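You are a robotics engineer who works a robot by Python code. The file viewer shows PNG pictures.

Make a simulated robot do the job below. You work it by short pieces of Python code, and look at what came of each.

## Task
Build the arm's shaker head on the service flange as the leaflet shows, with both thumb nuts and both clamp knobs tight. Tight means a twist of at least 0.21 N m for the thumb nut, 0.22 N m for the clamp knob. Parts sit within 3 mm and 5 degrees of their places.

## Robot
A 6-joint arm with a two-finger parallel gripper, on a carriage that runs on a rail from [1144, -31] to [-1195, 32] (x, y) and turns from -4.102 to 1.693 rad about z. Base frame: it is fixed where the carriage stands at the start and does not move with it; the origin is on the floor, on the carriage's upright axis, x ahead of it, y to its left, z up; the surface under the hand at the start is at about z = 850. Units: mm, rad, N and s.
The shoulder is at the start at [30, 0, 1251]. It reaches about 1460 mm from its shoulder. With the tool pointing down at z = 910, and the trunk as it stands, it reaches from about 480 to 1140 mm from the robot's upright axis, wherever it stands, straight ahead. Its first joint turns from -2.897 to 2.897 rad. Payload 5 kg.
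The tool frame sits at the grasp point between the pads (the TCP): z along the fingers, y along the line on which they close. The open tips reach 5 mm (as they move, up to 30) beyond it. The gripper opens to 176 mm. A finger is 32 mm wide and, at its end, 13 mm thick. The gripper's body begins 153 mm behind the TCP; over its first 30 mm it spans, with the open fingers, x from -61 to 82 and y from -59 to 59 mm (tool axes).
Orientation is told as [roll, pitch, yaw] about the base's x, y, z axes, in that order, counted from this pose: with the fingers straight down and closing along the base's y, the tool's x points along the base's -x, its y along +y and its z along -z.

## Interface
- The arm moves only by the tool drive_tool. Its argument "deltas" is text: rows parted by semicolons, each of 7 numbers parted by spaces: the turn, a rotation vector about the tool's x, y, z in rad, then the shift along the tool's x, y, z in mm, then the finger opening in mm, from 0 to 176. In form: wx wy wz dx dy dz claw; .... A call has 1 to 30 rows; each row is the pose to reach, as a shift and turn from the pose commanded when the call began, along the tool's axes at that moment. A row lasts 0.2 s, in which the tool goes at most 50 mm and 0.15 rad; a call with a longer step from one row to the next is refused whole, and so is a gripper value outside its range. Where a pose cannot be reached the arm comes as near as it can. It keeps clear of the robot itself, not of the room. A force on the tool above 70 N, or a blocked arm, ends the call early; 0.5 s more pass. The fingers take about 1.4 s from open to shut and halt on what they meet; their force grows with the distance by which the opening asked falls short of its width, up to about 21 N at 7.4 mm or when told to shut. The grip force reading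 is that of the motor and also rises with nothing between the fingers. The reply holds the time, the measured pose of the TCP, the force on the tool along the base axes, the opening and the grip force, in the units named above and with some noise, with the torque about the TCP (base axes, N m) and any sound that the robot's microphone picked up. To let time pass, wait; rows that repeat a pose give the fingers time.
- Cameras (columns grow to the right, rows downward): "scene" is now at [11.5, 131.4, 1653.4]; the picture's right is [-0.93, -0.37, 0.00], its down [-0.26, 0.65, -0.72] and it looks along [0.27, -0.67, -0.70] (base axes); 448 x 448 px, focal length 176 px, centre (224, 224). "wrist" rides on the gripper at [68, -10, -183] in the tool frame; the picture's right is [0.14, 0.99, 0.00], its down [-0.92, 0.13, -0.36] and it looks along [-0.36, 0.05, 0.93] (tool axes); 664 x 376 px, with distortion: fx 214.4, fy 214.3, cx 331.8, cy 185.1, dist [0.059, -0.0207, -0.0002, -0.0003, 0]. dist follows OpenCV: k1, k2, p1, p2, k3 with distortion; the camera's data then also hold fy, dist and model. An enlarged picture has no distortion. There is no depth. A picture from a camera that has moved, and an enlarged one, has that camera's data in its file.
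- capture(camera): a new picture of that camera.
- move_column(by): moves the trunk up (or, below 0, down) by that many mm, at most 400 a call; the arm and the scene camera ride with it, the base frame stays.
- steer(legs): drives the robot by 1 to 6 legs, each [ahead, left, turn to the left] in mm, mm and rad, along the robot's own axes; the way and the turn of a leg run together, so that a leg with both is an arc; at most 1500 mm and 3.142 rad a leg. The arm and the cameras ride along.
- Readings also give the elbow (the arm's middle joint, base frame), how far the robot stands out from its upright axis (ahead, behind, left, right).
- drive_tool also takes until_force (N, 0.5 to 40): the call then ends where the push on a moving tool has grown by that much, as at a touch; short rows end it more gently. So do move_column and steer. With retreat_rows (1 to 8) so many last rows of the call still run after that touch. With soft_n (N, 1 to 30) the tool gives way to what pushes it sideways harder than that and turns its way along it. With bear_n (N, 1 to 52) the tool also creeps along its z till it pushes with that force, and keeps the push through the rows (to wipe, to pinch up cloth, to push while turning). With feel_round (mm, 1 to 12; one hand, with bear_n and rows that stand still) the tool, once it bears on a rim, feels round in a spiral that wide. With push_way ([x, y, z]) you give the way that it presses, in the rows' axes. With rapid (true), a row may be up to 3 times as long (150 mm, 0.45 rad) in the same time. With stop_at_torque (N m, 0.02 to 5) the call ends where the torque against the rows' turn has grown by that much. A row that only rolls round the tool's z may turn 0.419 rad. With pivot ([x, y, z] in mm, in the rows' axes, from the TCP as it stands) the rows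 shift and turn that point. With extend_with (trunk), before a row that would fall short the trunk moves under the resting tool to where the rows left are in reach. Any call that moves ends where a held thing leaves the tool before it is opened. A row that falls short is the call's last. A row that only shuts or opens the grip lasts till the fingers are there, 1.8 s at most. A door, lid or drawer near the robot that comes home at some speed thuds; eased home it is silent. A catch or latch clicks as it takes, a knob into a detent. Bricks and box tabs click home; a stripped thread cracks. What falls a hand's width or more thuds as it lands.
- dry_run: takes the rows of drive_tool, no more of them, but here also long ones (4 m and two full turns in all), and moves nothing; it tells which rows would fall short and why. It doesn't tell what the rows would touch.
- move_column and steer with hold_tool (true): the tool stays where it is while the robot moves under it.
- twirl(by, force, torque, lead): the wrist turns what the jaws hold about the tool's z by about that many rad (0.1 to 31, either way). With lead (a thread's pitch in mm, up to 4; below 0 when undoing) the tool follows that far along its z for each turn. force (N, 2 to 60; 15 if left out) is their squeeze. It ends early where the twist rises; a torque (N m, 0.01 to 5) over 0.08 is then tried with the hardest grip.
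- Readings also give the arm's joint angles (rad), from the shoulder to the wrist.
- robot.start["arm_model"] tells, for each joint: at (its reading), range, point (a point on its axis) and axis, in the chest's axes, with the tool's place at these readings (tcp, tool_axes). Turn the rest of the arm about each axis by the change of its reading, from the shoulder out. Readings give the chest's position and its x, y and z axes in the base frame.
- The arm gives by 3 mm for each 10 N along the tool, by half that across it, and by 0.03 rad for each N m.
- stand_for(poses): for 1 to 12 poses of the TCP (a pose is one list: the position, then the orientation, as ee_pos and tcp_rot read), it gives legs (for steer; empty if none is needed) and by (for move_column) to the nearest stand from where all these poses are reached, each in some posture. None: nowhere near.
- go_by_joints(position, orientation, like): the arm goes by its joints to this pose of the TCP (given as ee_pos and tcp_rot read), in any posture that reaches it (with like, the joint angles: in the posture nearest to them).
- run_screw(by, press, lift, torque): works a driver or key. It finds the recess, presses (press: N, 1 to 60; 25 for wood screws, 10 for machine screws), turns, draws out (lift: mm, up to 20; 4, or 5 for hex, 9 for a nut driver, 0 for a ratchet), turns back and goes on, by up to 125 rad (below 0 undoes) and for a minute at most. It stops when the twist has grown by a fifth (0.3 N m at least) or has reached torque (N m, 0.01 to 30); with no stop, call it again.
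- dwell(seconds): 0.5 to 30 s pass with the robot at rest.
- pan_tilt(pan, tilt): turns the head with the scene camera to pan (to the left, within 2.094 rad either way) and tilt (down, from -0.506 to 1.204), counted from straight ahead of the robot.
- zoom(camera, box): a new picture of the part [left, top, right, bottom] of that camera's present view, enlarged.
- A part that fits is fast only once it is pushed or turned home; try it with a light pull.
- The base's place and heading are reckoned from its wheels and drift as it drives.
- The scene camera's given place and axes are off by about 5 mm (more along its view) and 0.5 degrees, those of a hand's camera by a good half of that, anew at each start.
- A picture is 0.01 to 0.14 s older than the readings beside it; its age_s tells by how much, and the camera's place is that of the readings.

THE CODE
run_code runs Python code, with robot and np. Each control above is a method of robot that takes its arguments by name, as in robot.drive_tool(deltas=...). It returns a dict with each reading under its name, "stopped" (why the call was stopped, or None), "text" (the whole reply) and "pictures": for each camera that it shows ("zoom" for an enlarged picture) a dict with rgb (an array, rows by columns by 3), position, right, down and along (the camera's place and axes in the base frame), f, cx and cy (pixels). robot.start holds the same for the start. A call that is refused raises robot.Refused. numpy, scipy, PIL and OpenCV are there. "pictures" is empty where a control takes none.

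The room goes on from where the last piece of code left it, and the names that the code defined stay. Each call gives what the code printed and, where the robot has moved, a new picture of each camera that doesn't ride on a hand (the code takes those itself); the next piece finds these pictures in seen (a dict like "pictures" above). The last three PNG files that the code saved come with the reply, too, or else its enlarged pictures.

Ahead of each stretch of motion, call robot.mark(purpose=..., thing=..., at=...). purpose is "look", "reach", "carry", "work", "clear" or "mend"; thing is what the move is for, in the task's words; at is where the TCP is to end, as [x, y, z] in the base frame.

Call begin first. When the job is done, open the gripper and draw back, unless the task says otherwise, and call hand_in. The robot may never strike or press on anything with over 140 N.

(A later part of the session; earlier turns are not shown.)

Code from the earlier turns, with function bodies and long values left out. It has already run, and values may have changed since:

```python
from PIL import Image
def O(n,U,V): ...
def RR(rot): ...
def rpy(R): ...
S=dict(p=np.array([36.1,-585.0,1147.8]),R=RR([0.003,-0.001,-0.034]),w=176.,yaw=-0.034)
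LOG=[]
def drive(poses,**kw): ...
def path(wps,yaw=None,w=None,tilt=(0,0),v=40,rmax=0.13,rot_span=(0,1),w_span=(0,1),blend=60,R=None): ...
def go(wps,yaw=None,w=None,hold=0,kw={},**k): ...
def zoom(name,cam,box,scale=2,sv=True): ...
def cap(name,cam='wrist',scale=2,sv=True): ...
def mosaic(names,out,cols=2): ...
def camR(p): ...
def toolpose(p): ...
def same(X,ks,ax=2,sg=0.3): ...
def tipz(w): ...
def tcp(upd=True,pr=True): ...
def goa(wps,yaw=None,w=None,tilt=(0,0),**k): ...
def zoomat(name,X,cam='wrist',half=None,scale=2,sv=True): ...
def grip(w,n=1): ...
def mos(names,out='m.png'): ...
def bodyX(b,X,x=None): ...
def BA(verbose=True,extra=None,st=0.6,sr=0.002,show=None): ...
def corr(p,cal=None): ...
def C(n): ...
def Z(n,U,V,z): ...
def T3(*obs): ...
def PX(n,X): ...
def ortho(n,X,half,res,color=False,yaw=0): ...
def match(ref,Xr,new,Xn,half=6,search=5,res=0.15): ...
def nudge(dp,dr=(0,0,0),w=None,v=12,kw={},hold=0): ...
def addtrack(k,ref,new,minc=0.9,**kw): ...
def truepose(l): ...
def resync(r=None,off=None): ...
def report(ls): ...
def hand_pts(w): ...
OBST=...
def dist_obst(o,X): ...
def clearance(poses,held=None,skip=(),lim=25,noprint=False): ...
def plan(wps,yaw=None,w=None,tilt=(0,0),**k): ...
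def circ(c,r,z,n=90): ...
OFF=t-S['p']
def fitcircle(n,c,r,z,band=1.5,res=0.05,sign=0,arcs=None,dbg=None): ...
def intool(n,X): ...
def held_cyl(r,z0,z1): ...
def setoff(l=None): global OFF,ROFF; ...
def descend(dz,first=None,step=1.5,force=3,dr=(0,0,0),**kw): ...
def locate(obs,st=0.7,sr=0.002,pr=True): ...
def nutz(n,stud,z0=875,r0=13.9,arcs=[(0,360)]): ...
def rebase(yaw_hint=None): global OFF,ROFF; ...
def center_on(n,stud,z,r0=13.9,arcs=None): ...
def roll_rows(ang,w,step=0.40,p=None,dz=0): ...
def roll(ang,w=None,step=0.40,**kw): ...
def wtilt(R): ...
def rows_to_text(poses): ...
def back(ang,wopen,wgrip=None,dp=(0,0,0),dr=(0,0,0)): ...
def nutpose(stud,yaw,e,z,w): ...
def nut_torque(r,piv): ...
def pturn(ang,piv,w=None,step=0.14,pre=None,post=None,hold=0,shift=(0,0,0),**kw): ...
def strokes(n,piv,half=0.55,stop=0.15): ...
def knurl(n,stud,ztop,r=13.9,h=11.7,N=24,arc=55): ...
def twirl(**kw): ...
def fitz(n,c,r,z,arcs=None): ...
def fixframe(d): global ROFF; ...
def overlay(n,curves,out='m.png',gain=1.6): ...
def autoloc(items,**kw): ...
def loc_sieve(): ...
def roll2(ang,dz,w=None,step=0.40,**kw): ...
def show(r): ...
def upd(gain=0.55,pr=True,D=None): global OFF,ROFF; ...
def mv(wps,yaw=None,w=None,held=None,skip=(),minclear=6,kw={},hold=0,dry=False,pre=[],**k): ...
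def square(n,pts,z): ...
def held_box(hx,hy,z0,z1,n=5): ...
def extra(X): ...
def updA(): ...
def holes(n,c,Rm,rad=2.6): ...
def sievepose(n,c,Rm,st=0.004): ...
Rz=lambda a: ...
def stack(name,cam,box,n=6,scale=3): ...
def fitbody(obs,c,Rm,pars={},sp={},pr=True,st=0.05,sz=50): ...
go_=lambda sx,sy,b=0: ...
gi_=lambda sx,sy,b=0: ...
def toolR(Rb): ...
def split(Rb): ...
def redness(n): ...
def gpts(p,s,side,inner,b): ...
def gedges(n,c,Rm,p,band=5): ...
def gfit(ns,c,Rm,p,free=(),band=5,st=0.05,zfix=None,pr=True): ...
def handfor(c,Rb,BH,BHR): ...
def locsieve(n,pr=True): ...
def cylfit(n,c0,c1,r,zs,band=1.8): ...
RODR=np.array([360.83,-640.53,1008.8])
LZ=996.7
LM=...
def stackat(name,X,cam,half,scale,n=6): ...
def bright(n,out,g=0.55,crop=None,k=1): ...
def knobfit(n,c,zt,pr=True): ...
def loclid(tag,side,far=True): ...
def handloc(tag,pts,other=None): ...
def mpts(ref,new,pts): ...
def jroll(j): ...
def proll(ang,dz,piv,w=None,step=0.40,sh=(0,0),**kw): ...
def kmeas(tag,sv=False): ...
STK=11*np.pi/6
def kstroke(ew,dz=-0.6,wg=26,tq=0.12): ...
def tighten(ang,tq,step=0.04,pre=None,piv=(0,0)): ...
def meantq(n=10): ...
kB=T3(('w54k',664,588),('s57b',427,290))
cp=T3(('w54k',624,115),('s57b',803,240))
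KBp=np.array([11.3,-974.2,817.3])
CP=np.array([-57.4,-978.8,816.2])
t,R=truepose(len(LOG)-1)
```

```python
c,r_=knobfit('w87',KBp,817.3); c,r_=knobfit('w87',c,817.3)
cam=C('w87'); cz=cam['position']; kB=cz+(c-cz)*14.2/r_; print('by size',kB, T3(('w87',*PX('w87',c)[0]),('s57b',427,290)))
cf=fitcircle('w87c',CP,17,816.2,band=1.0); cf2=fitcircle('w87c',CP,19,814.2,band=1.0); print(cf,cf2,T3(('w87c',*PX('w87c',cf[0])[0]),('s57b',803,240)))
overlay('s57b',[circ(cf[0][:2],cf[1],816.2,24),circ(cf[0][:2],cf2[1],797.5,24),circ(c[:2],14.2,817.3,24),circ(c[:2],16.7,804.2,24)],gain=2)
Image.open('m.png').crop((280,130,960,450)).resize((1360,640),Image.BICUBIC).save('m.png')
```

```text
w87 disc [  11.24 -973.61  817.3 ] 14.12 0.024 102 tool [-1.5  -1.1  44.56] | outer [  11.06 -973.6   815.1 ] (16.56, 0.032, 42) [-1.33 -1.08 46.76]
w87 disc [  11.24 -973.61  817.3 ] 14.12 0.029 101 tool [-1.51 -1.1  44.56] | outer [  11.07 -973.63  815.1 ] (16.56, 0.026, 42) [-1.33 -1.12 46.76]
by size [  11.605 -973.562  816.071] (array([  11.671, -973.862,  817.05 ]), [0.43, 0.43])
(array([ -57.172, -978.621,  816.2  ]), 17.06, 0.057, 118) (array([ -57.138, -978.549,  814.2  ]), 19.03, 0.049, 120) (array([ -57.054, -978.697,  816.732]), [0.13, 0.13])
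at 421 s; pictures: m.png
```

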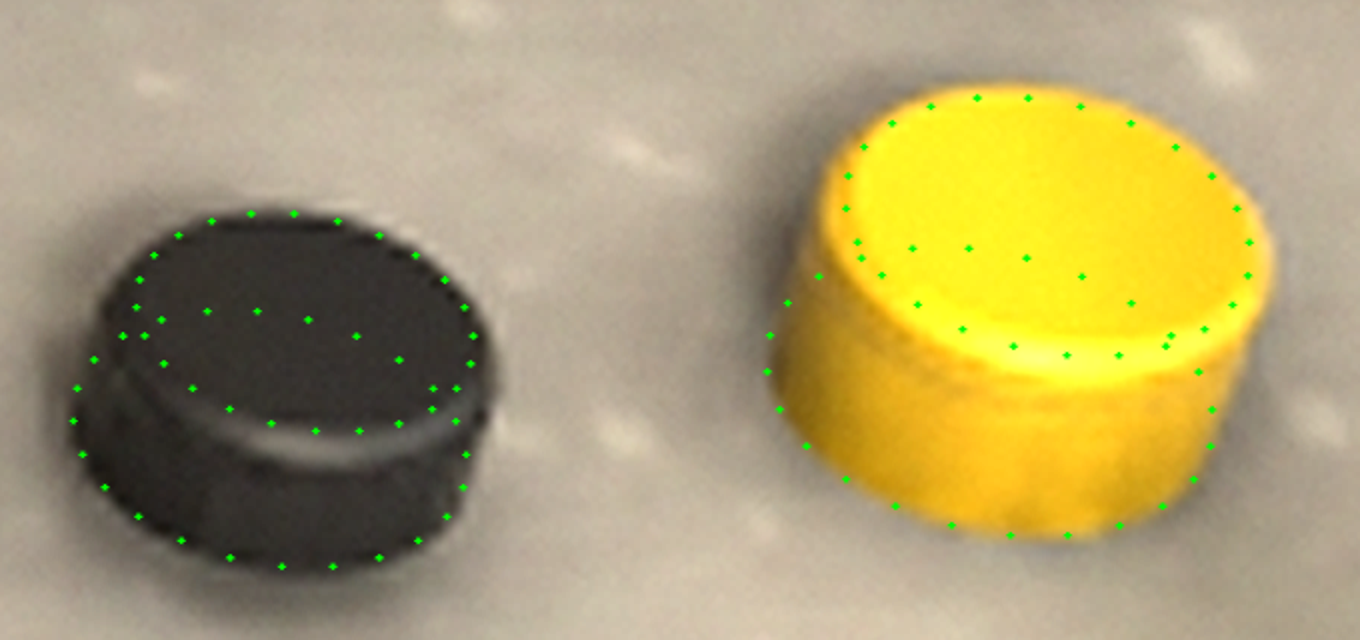

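```python
CP=np.array([-57.15,-978.6,817.3]); KBp=np.array([11.35,-973.6,817.0])
r=mv([[KBp[0],KBp[1],845],[KBp[0],KBp[1],830.8]],w=46,skip=('knobB','bench'),v=18,hold=1)
e,ew=kmeas('w88')
if abs(e[1])<1.5 and abs(e[0])<1.8:
    grip(24)
    e,ew=kmeas('w89',True)
```

```text
rows 3 clear {}
t 421.5  ee [10.2, -975.4, 832.0] F [0.5, 0.8, 0.3] T [-0.04, -0.01, -0.01] w 45.9 0.1 
  est [  11.16 -974.67  831.49] tilt [0.001 0.003] yaw 0.0012 meas off [-1.75 -0.55  0.51]
   knob in tool [-0.09 -0.01 13.1 ] r 14.52
t 422.3  ee [10.2, -975.4, 831.7] F [-0.6, 0.0, -1.0] T [0.01, 0.0, 0.02] w 33.6 17.3 mean force: [-0.17, 0.2, -0.1]
   knob in tool [ 1.15 -0.1  13.1 ] r 14.09
at 422 s; pictures: scene, w89.png
```

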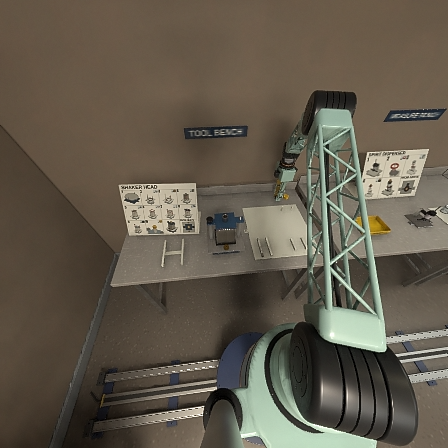

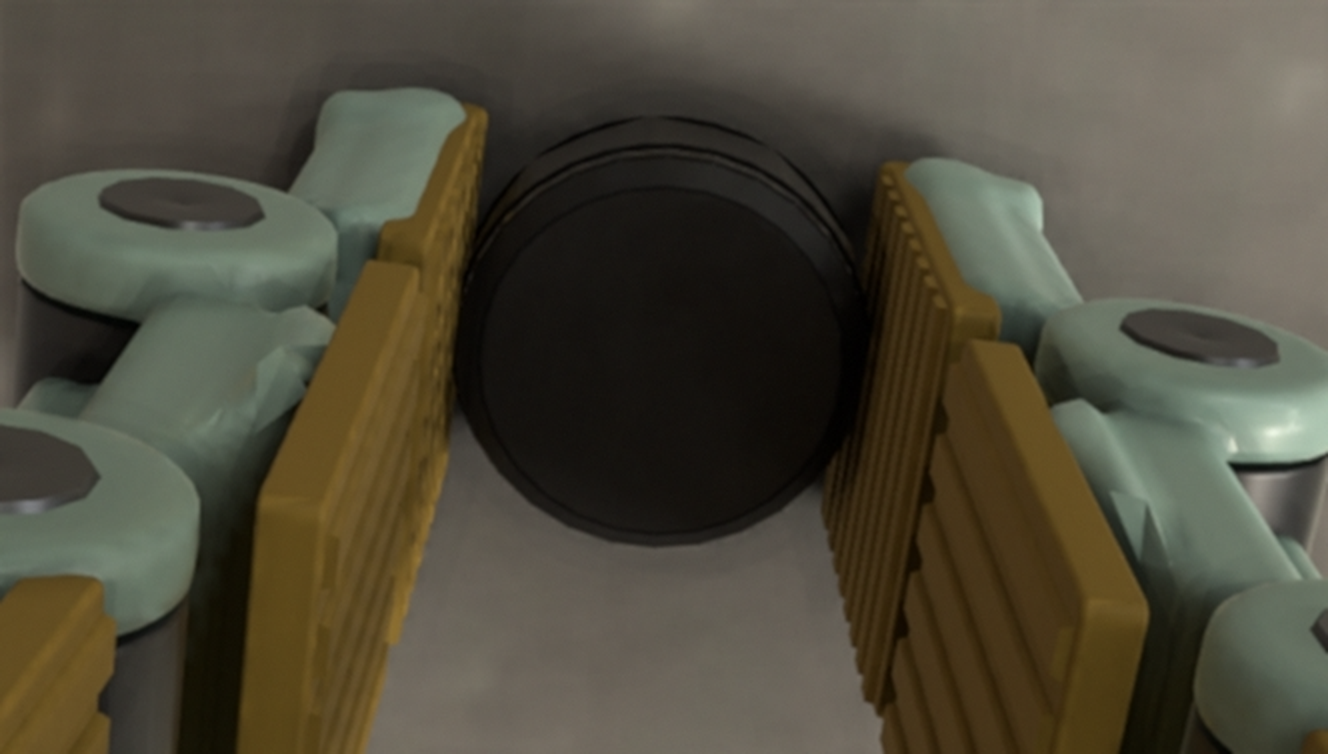

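```python
OBST.pop('knobB')
KZ=14.6; t,R=truepose(len(LOG)-1); c=t+R@[0.6,0,KZ]; c,r_=knobfit('w89',c,c[2]); KH=intool('w89',c); KB=KH+[0,0,19.8]
hk=np.vstack([held_cyl(17,14.6,28),held_cyl(10,28,34.4)])
YS=1.38; Rh=RR([0,0,YS]); tp=RODR+[0,0,5]-Rh@KB; print(tp)
robot.mark(purpose='carry',thing='second clamp knob',at=list(tp-[0,0,12]))
r=mv([[t[0],t[1],915],[200,-800,1075],[tp[0],tp[1],1078],tp],yaw=YS,held=hk,skip=('bench',),v=44,blend=45,rot_span=(0.2,0.92),hold=1)
print(r['joint angles'])
stackat('w90',RODR+[0,0,20],'wrist',55,2,n=3)
zoomat('w90f',RODR+[30,0,0],'wrist',120)
zoomat('s90',RODR+[15,0,10],'scene',16,3)
```

```text
w89 disc [  10.36 -975.08  817.06] 14.2 0.045 120 tool [ 0.66 -0.01 14.6 ] | outer [  10.19 -975.08  814.86] (16.66, 0.045, 42) [ 0.82 -0.   16.8 ]
[ 360.943 -639.883 1048.2  ]
  rows 19 clear {'rodR': (7.3, 17), 'lid': (22.1, 17), 'ears': (17.2, 18)}
t 426.4  ee [360.8, -636.3, 1049.7] F [0.0, -0.6, 0.3] T [-0.03, -0.04, 0.03] w 33.6 18.0 
  est [ 361.52 -637.86 1048.99] tilt [-0.005 -0.003] yaw 1.3737 meas off [-1.    2.23  1.09]
[-0.096, 0.522, 0.0, 2.19, 0.01, 0.424, -2.885]
at 426 s; pictures: scene, w90.png, w90f.png, s90.png
```

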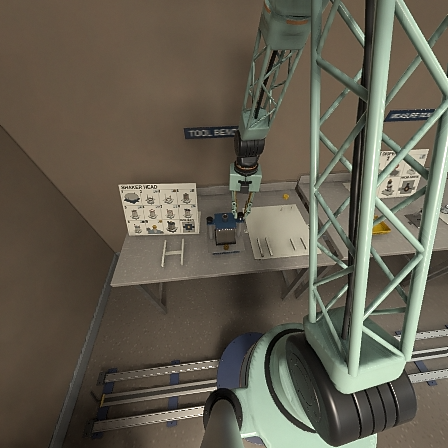

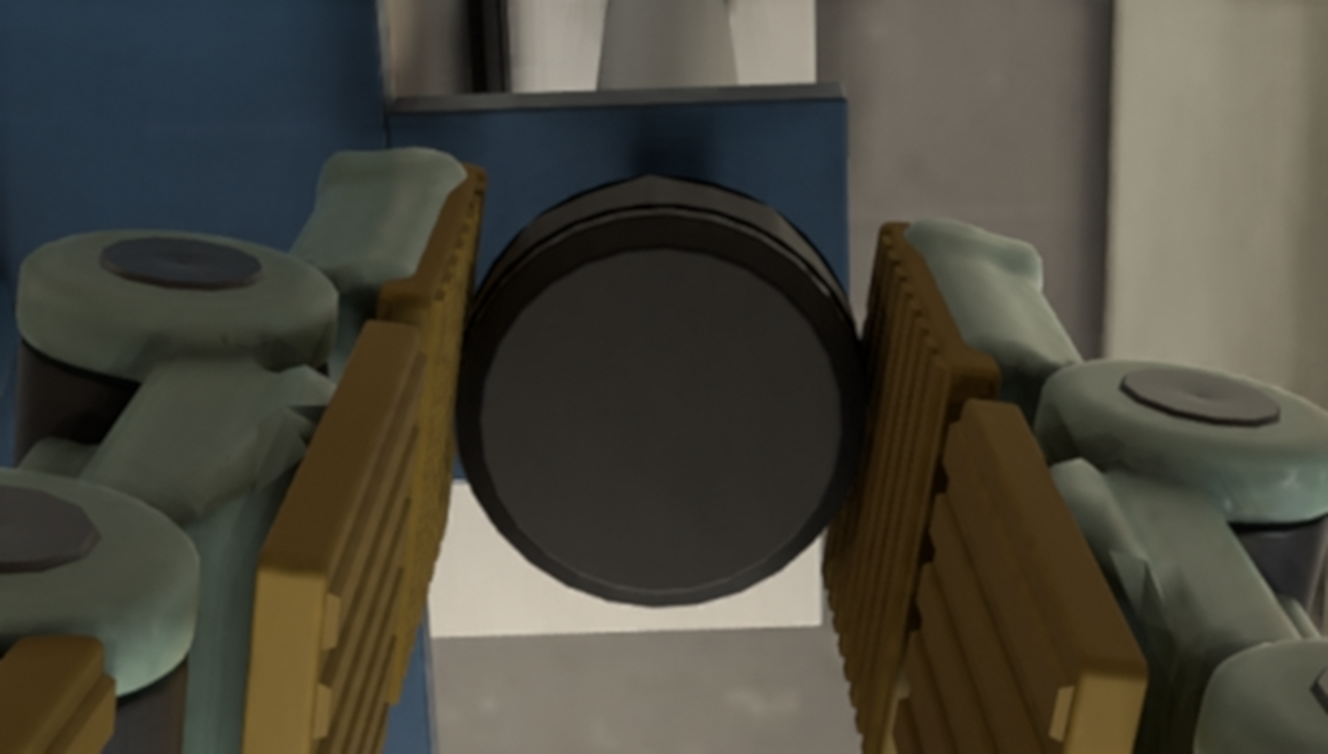

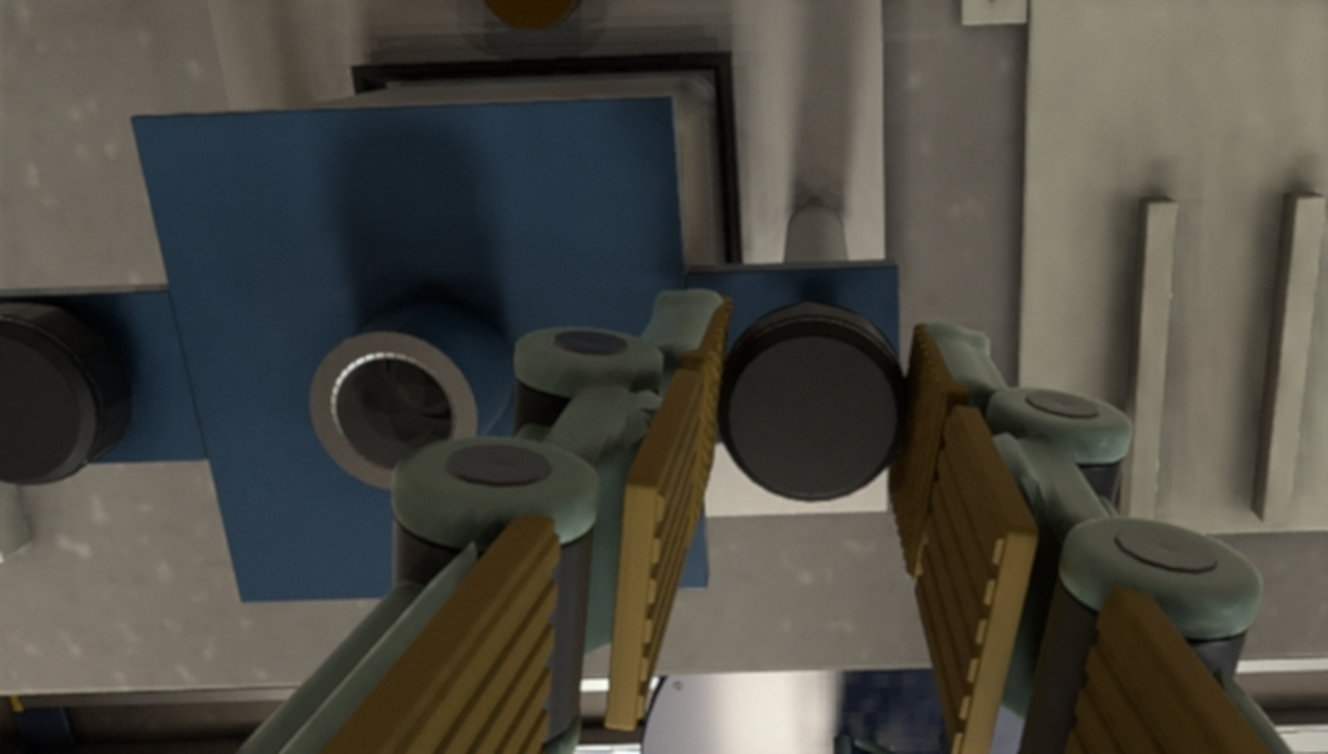

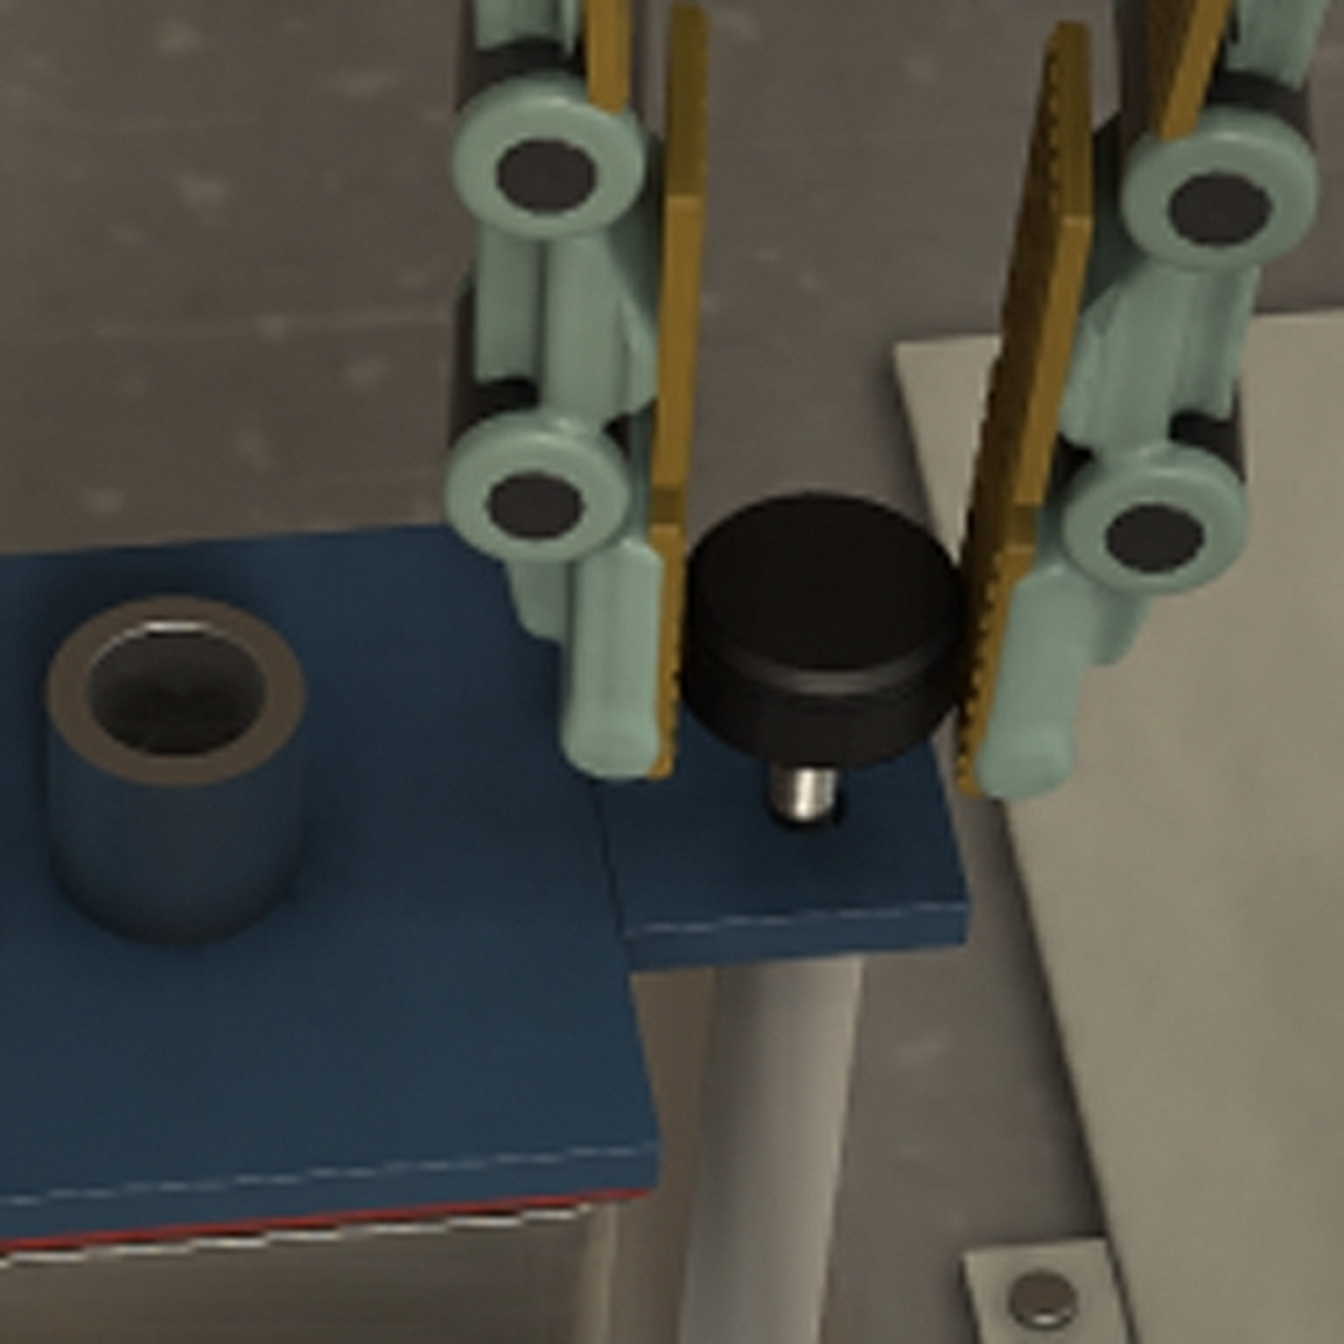

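```python
REFR=[('eRF',848,99),('iRF',386,114)]
t,R=handloc('w90',REFR)
c,r_=knobfit('w90',t+R@KH,(t+R@KH)[2]); kb=c+R@[0,0,19.8]; print('hub',kb.round(2),'rod-hub',(RODR-kb).round(2),wtilt(R))
print(Z('w90f',672,98,LZ),LM['lRF'])
overlay('s90',[circ(c[:2],14.2,c[2],24),circ(c[:2],16.7,c[2]-13,24),circ(RODR[:2],4,LZ,12),circ(RODR[:2],4,LZ+6,12)],out='m2.png',gain=2.5)
Image.open('m2.png').crop((580,460,1080,880)).resize((1250,1050),Image.BICUBIC).save('m2.png')
```

```text
located [ 361.28 -638.48 1048.19] [-0.004  0.004  1.374] moved [-0.24 -0.62 -0.8 ] res [-0.2  0.  -1.  -1.5  1.3  1.3]
w90 disc [ 361.23 -639.1  1033.6 ] 14.31 0.045 120 tool [ 0.56 -0.01 14.6 ] | outer [ 361.26 -639.04 1031.4 ] (16.37, 0.044, 40) [ 0.49 -0.02 16.8 ]
hub [ 361.3 -639.2 1013.8] rod-hub [-0.47 -1.33 -5.  ] [-0.005 -0.003]
[ 384.181 -690.67   996.7  ] [ 384.166 -690.903  996.7  ]
at 426 s; pictures: m2.png
```

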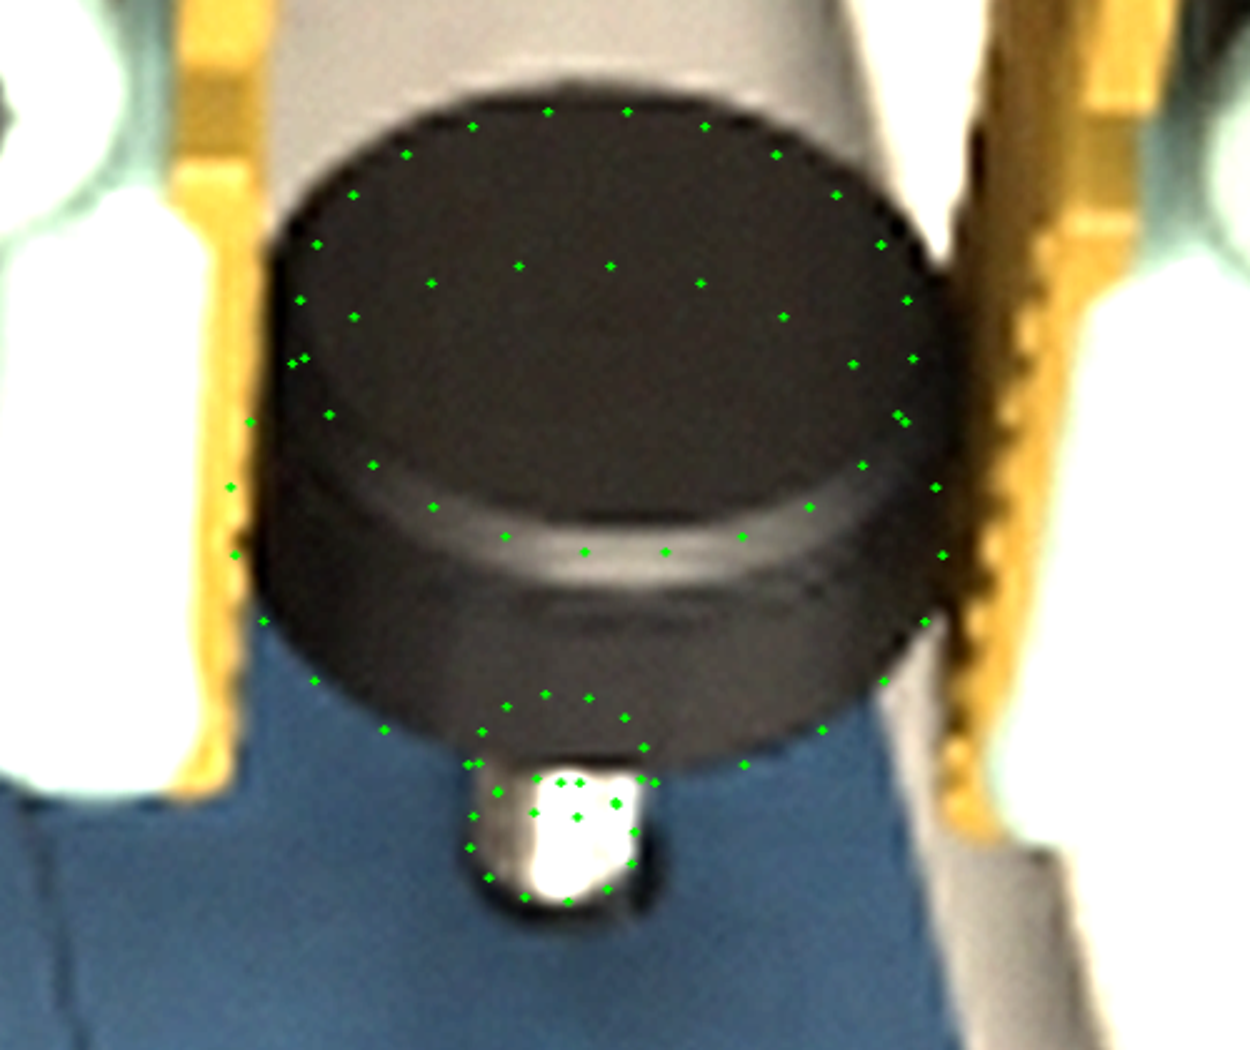

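```python
S0=S['p']+OFF
r=descend(13,first=[-0.1,-1.2,-2.0],step=1.0,force=6,dr=(0.004,0.003,0))
stackat('w91',RODR+[0,0,10],'wrist',55,2,n=2)
t,R=handloc('w91',mpts('w90','w91',REFR))
c,r_=knobfit('w91',t+R@KH,(t+R@KH)[2]); kb=c+R@[0,0,19.8]; print('hub',kb.round(2),'rod-hub',(RODR-kb).round(2),wtilt(R))
zoomat('s91',RODR+[15,0,10],'scene',16,3)
```

```text
t 429.8 stopped in row 14: the force on the tool changed by as much  ee [360.9, -640.0, 1036.8] F [0.6, 0.2, 0.2] T [-0.01, -0.02, -0.02] w 33.6 17.1 
  est [ 361.26 -639.92 1035.43] tilt [-0.001 -0.003] yaw 1.3743 meas off [-1.15  0.65  0.22]
eRF [0.43 0.59 0.  ] 0.962
iRF [ 0.89 -3.    0.  ] 0.487
located [ 360.81 -639.14 1034.55] [-0.001 -0.003  1.374] moved [-0.45  0.78 -0.88] res [ -4.3 -10.1  -0.7 -14.9   5.6  26.2]
w91 disc [ 360.85 -638.89 1019.95] 14.32 0.03 120 tool [-0.21  0.02 14.6 ] | outer [ 360.86 -638.83 1017.75] (16.34, 0.043, 40) [-0.26  0.03 16.8 ]
hub [ 360.88 -638.84 1000.15] rod-hub [-0.05 -1.69  8.65] [ 0.003 -0.002]
at 430 s; pictures: scene, w91.png, s91.png
```

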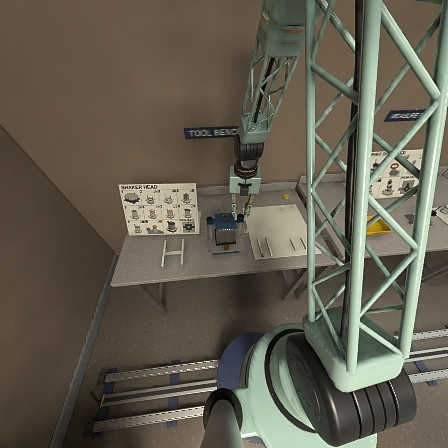

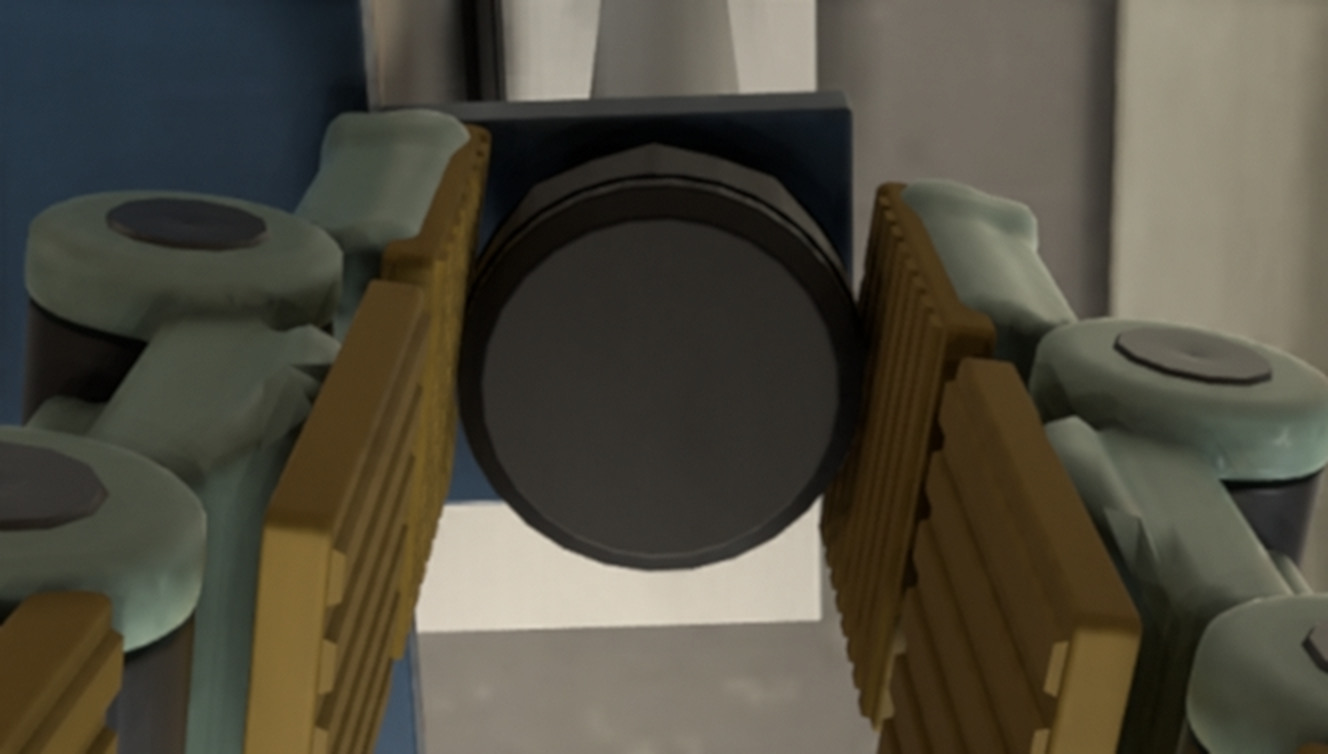

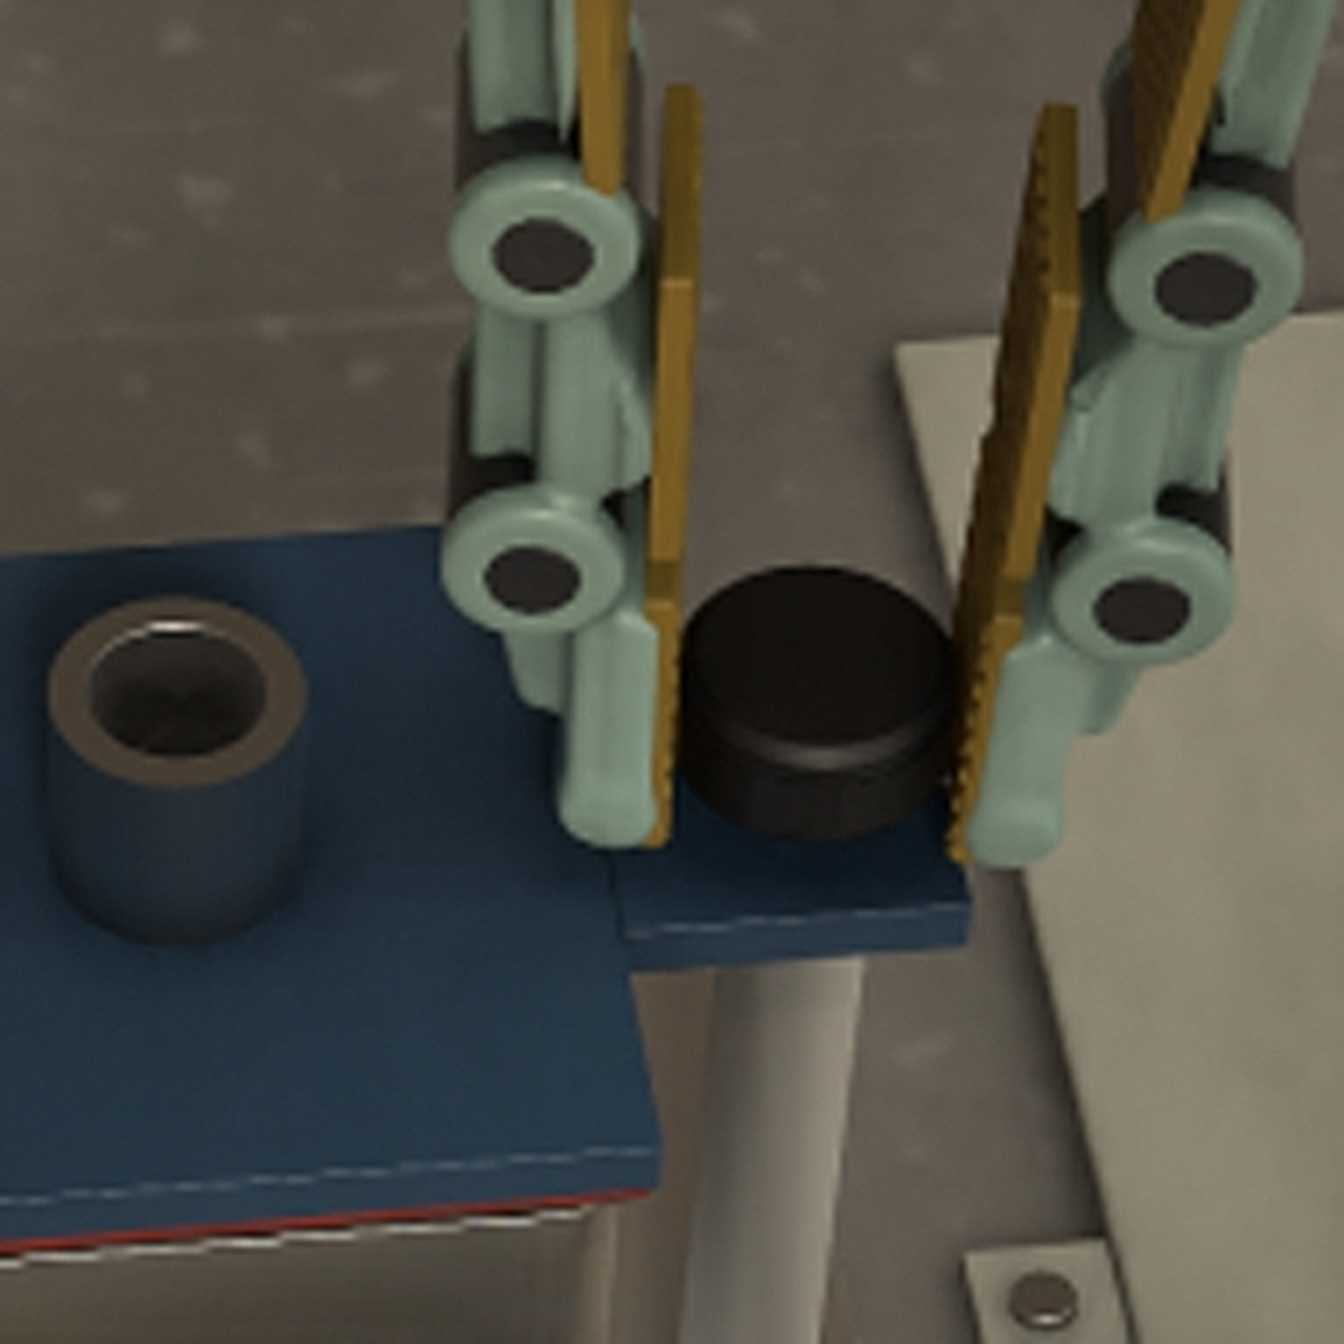

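```python
upd(0.8); KZ=13.6
robot.mark(purpose='work',thing='second clamp knob',at=[360.8,-640.5,1030.5])
r=proll(STK,-1.3,[0.1,0.0],stop_at_torque=0.12)
zoomat('s92',RODR+[15,0,10],'scene',16,3)
if not r['stopped'] and r['contact_force'][2]<2.5:
    F=np.array(r['contact_force']); r=back(STK,42,dp=np.r_[F[:2]*0.1,0])
    e,ew=kmeas('w92',True)
    zoomat('s93',RODR+[15,0,10],'scene',16,3)
```

```text
est [ 361.26 -640.05 1035.28] tilt [ 0.    -0.003] yaw 1.3742 meas off [-1.15  0.65  0.22]
t 433.9  ee [360.4, -640.0, 1033.6] F [0.4, 0.1, -0.8] T [-0.12, 0.06, 0.05] w 33.6 16.9 
   turned 5.757 yaw -4.382 j7 2.873
t 438.7  ee [361.0, -640.4, 1034.0] F [0.5, 0.0, -0.7] T [-0.01, 0.02, 0.01] w 42.6 0.1 
   knob in tool [-0.13  0.1  13.6 ] r 14.29
at 439 s; pictures: scene, s92.png, w92.png, s93.png
```

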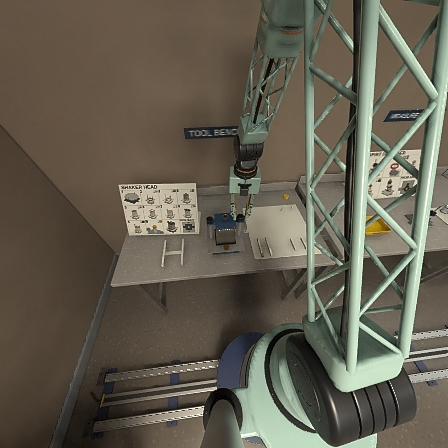

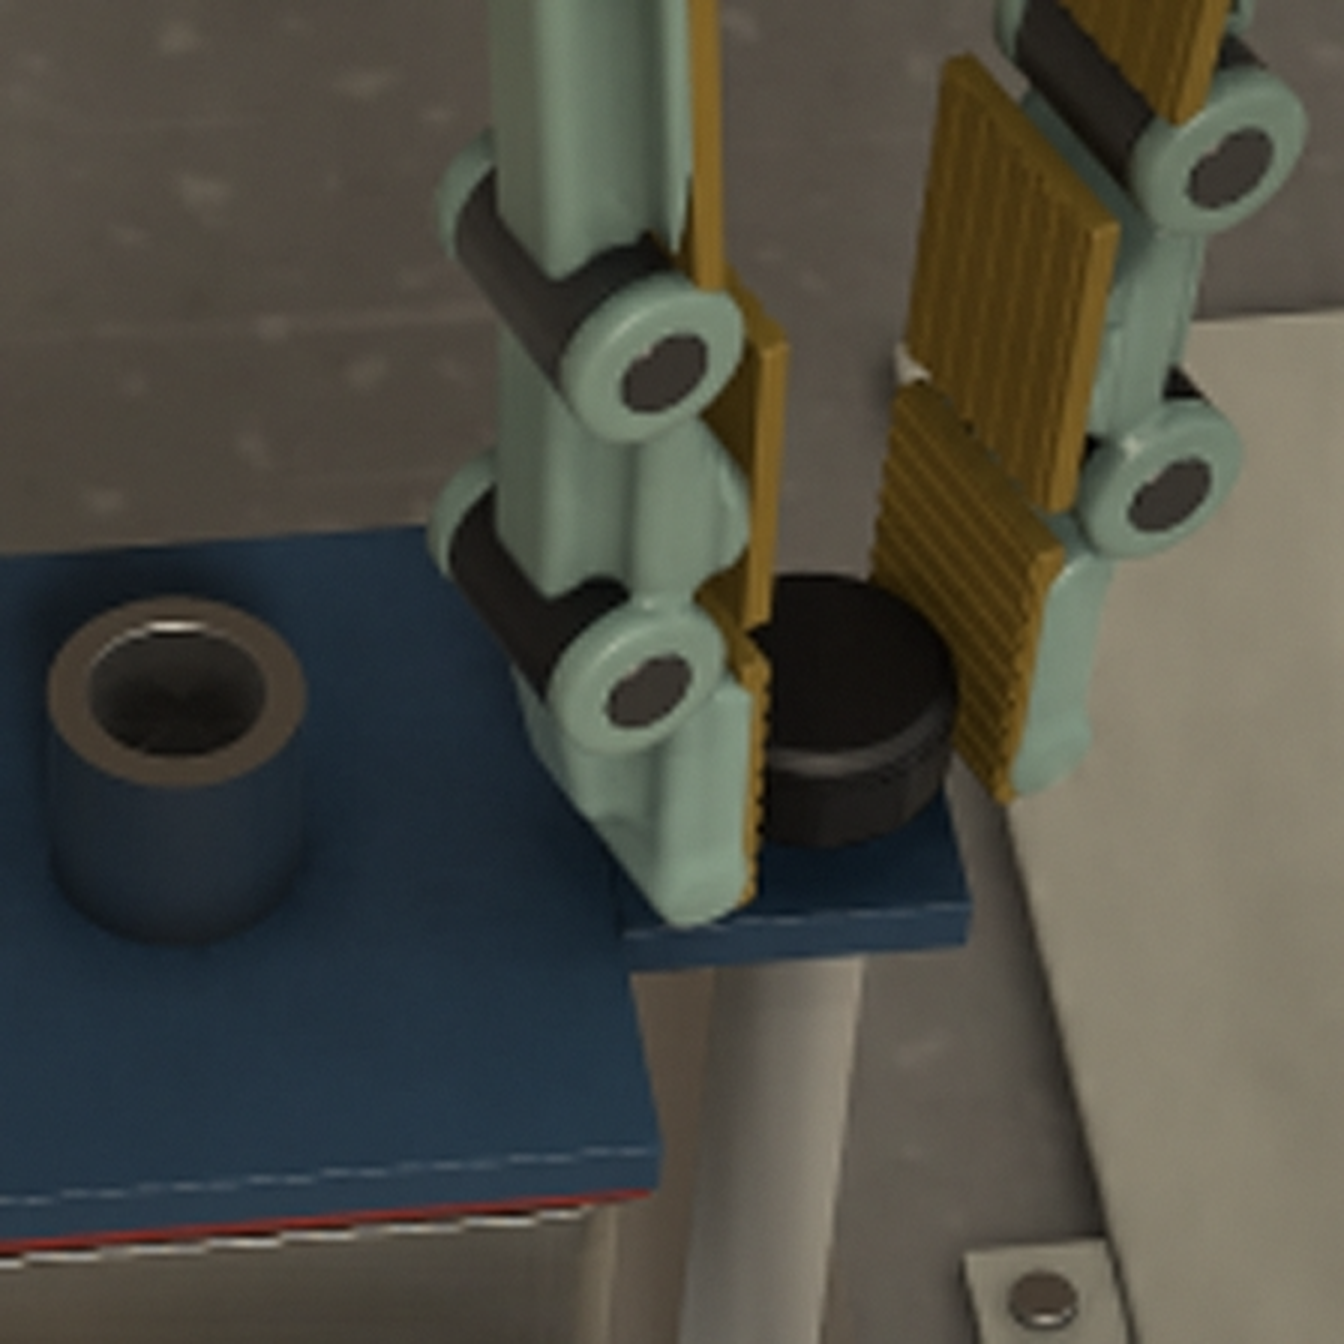

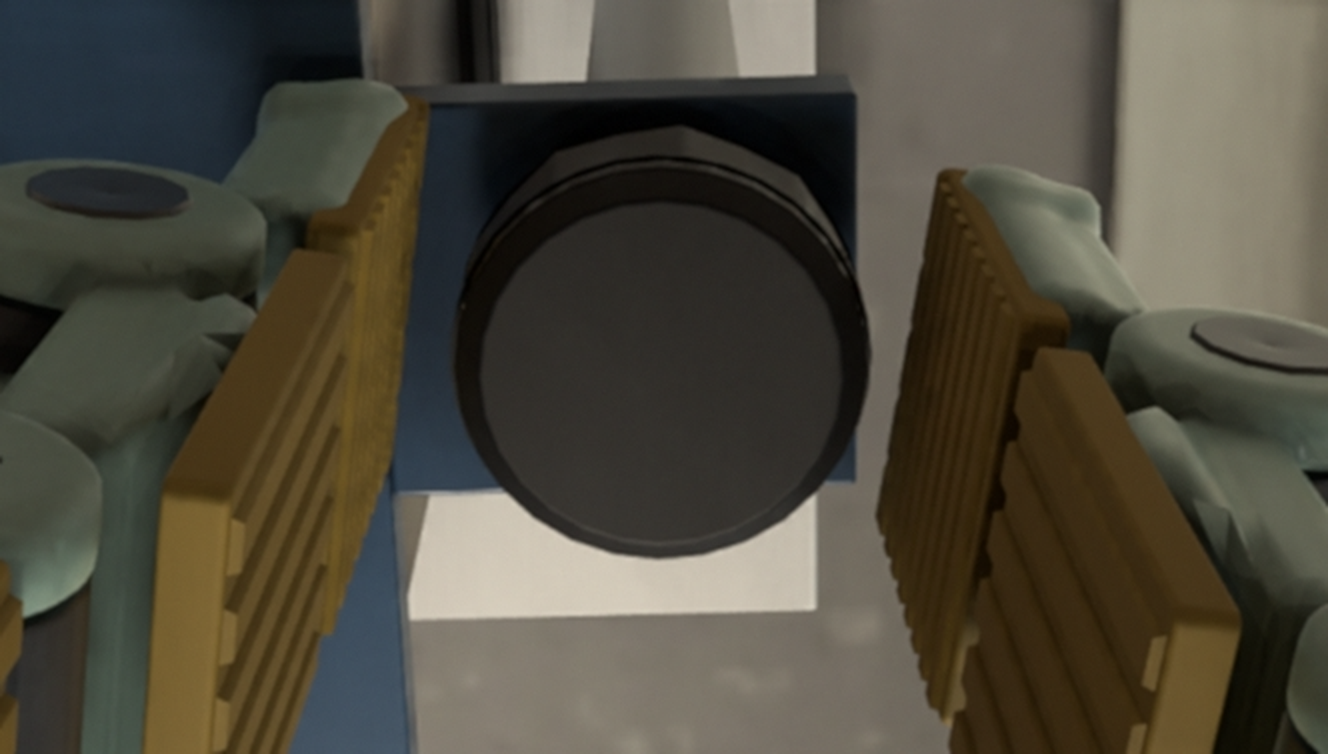

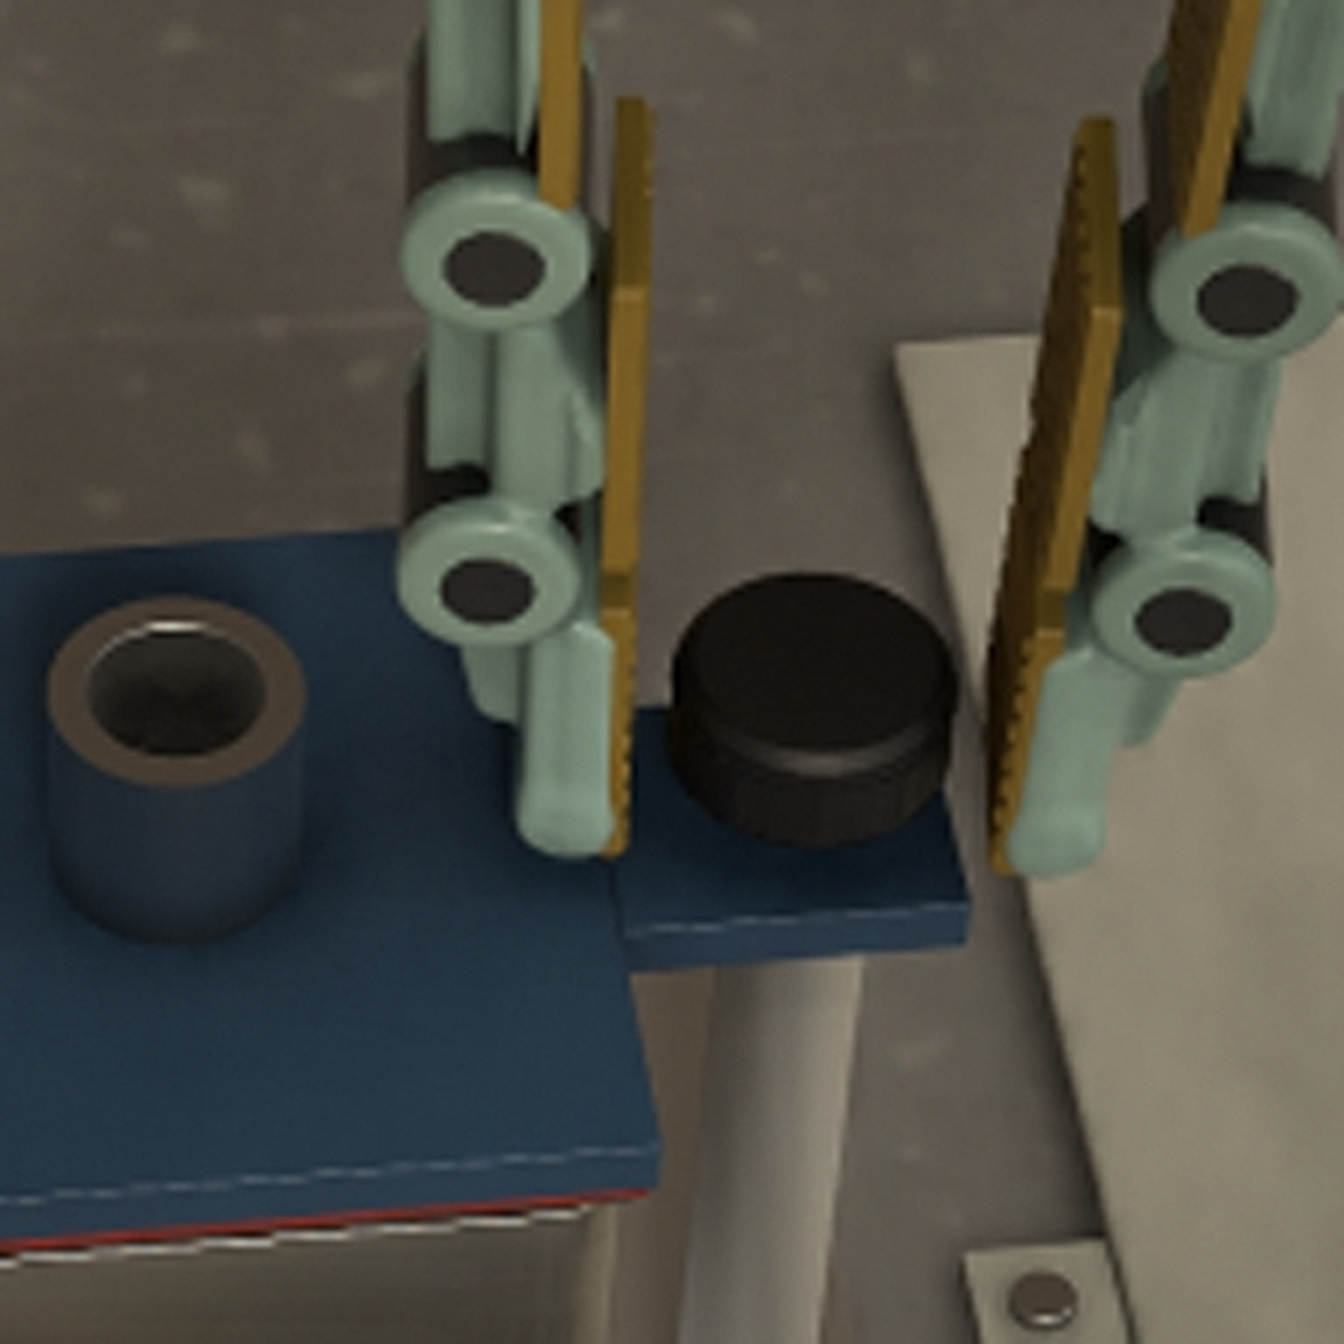

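```python
for i in range(5):
    if np.linalg.norm(ew[:2])<0.45:
        grip(26); r=proll(STK,-0.9 if i<3 else -0.4,[0,0],stop_at_torque=0.12)
    else: r=kstroke(ew,dz=-0.9 if i<3 else -0.4)
    if r['stopped'] or r['ee_pos'][2]<1029.3: break
    r=back(STK,42)
    e,ew=kmeas('w93_%d'%i,False)
    if np.linalg.norm(e[:2])>2: break
e,ew=kmeas('w94',True)
zoomat('s94',RODR+[15,0,10],'scene',16,3)
```

```text
t 439.6  ee [360.6, -640.5, 1033.9] F [-0.7, -0.2, -0.9] T [0.02, 0.0, 0.0] w 33.1 18.0 mean force: [-0.16, -0.08, -0.08]
t 444.0  ee [360.8, -640.1, 1032.0] F [2.0, 0.0, -0.3] T [-0.02, 0.0, 0.02] w 33.1 18.3 
   turned 5.758 yaw -4.382 j7 2.878
t 448.8  ee [361.0, -640.4, 1032.3] F [0.1, -0.9, -0.6] T [-0.01, -0.01, 0.01] w 42.4 0.1 
   knob in tool [-0.29  0.55 13.6 ] r 14.25
t 449.8  ee [360.8, -640.4, 1032.5] F [0.8, -0.1, 0.1] T [-0.01, 0.0, -0.03] w 33.2 16.4 
t 454.2  ee [360.6, -640.6, 1033.0] F [5.2, 0.4, 0.5] T [-0.01, 0.01, 0.03] w 33.2 16.2 
   turned 5.765 yaw -4.382 j7 2.878
t 459.3  ee [359.5, -640.6, 1033.0] F [-0.1, -0.3, -0.6] T [0.02, 0.0, -0.02] w 42.2 0.0 
   knob in tool [-0.33 -0.6  13.6 ] r 14.23
t 460.2  ee [360.7, -640.6, 1032.2] F [-1.4, -0.1, -0.3] T [-0.01, -0.01, -0.04] w 33.4 16.0 
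t 464.4  ee [361.2, -639.4, 1031.2] F [-0.7, -1.5, 0.5] T [0.01, 0.01, 0.05] w 33.4 16.6 
   turned 5.763 yaw -4.382 j7 2.883
t 469.1  ee [359.7, -639.6, 1030.4] F [-1.1, 0.3, 0.6] T [0.0, 0.04, 0.02] w 42.6 0.1 
   knob in tool [-0.09  0.22 13.6 ] r 14.3
t 469.8  ee [359.5, -639.4, 1030.4] F [-0.5, -0.6, -0.2] T [0.02, 0.01, 0.01] w 33.1 16.2 mean force: [-0.39, 0.29, -0.1]
t 472.1 stopped in row 8: the torque grew by the amount asked; the c ee [359.8, -640.0, 1030.1] F [0.4, 0.8, -1.0] T [-0.02, 0.05, -0.07] w 32.8 16.2 
   turned 2.157 yaw -0.779 j7 -0.721
   knob in tool [ 0.08  0.01 13.6 ] r 14.24
at 472 s; pictures: scene, w94.png, s94.png
```

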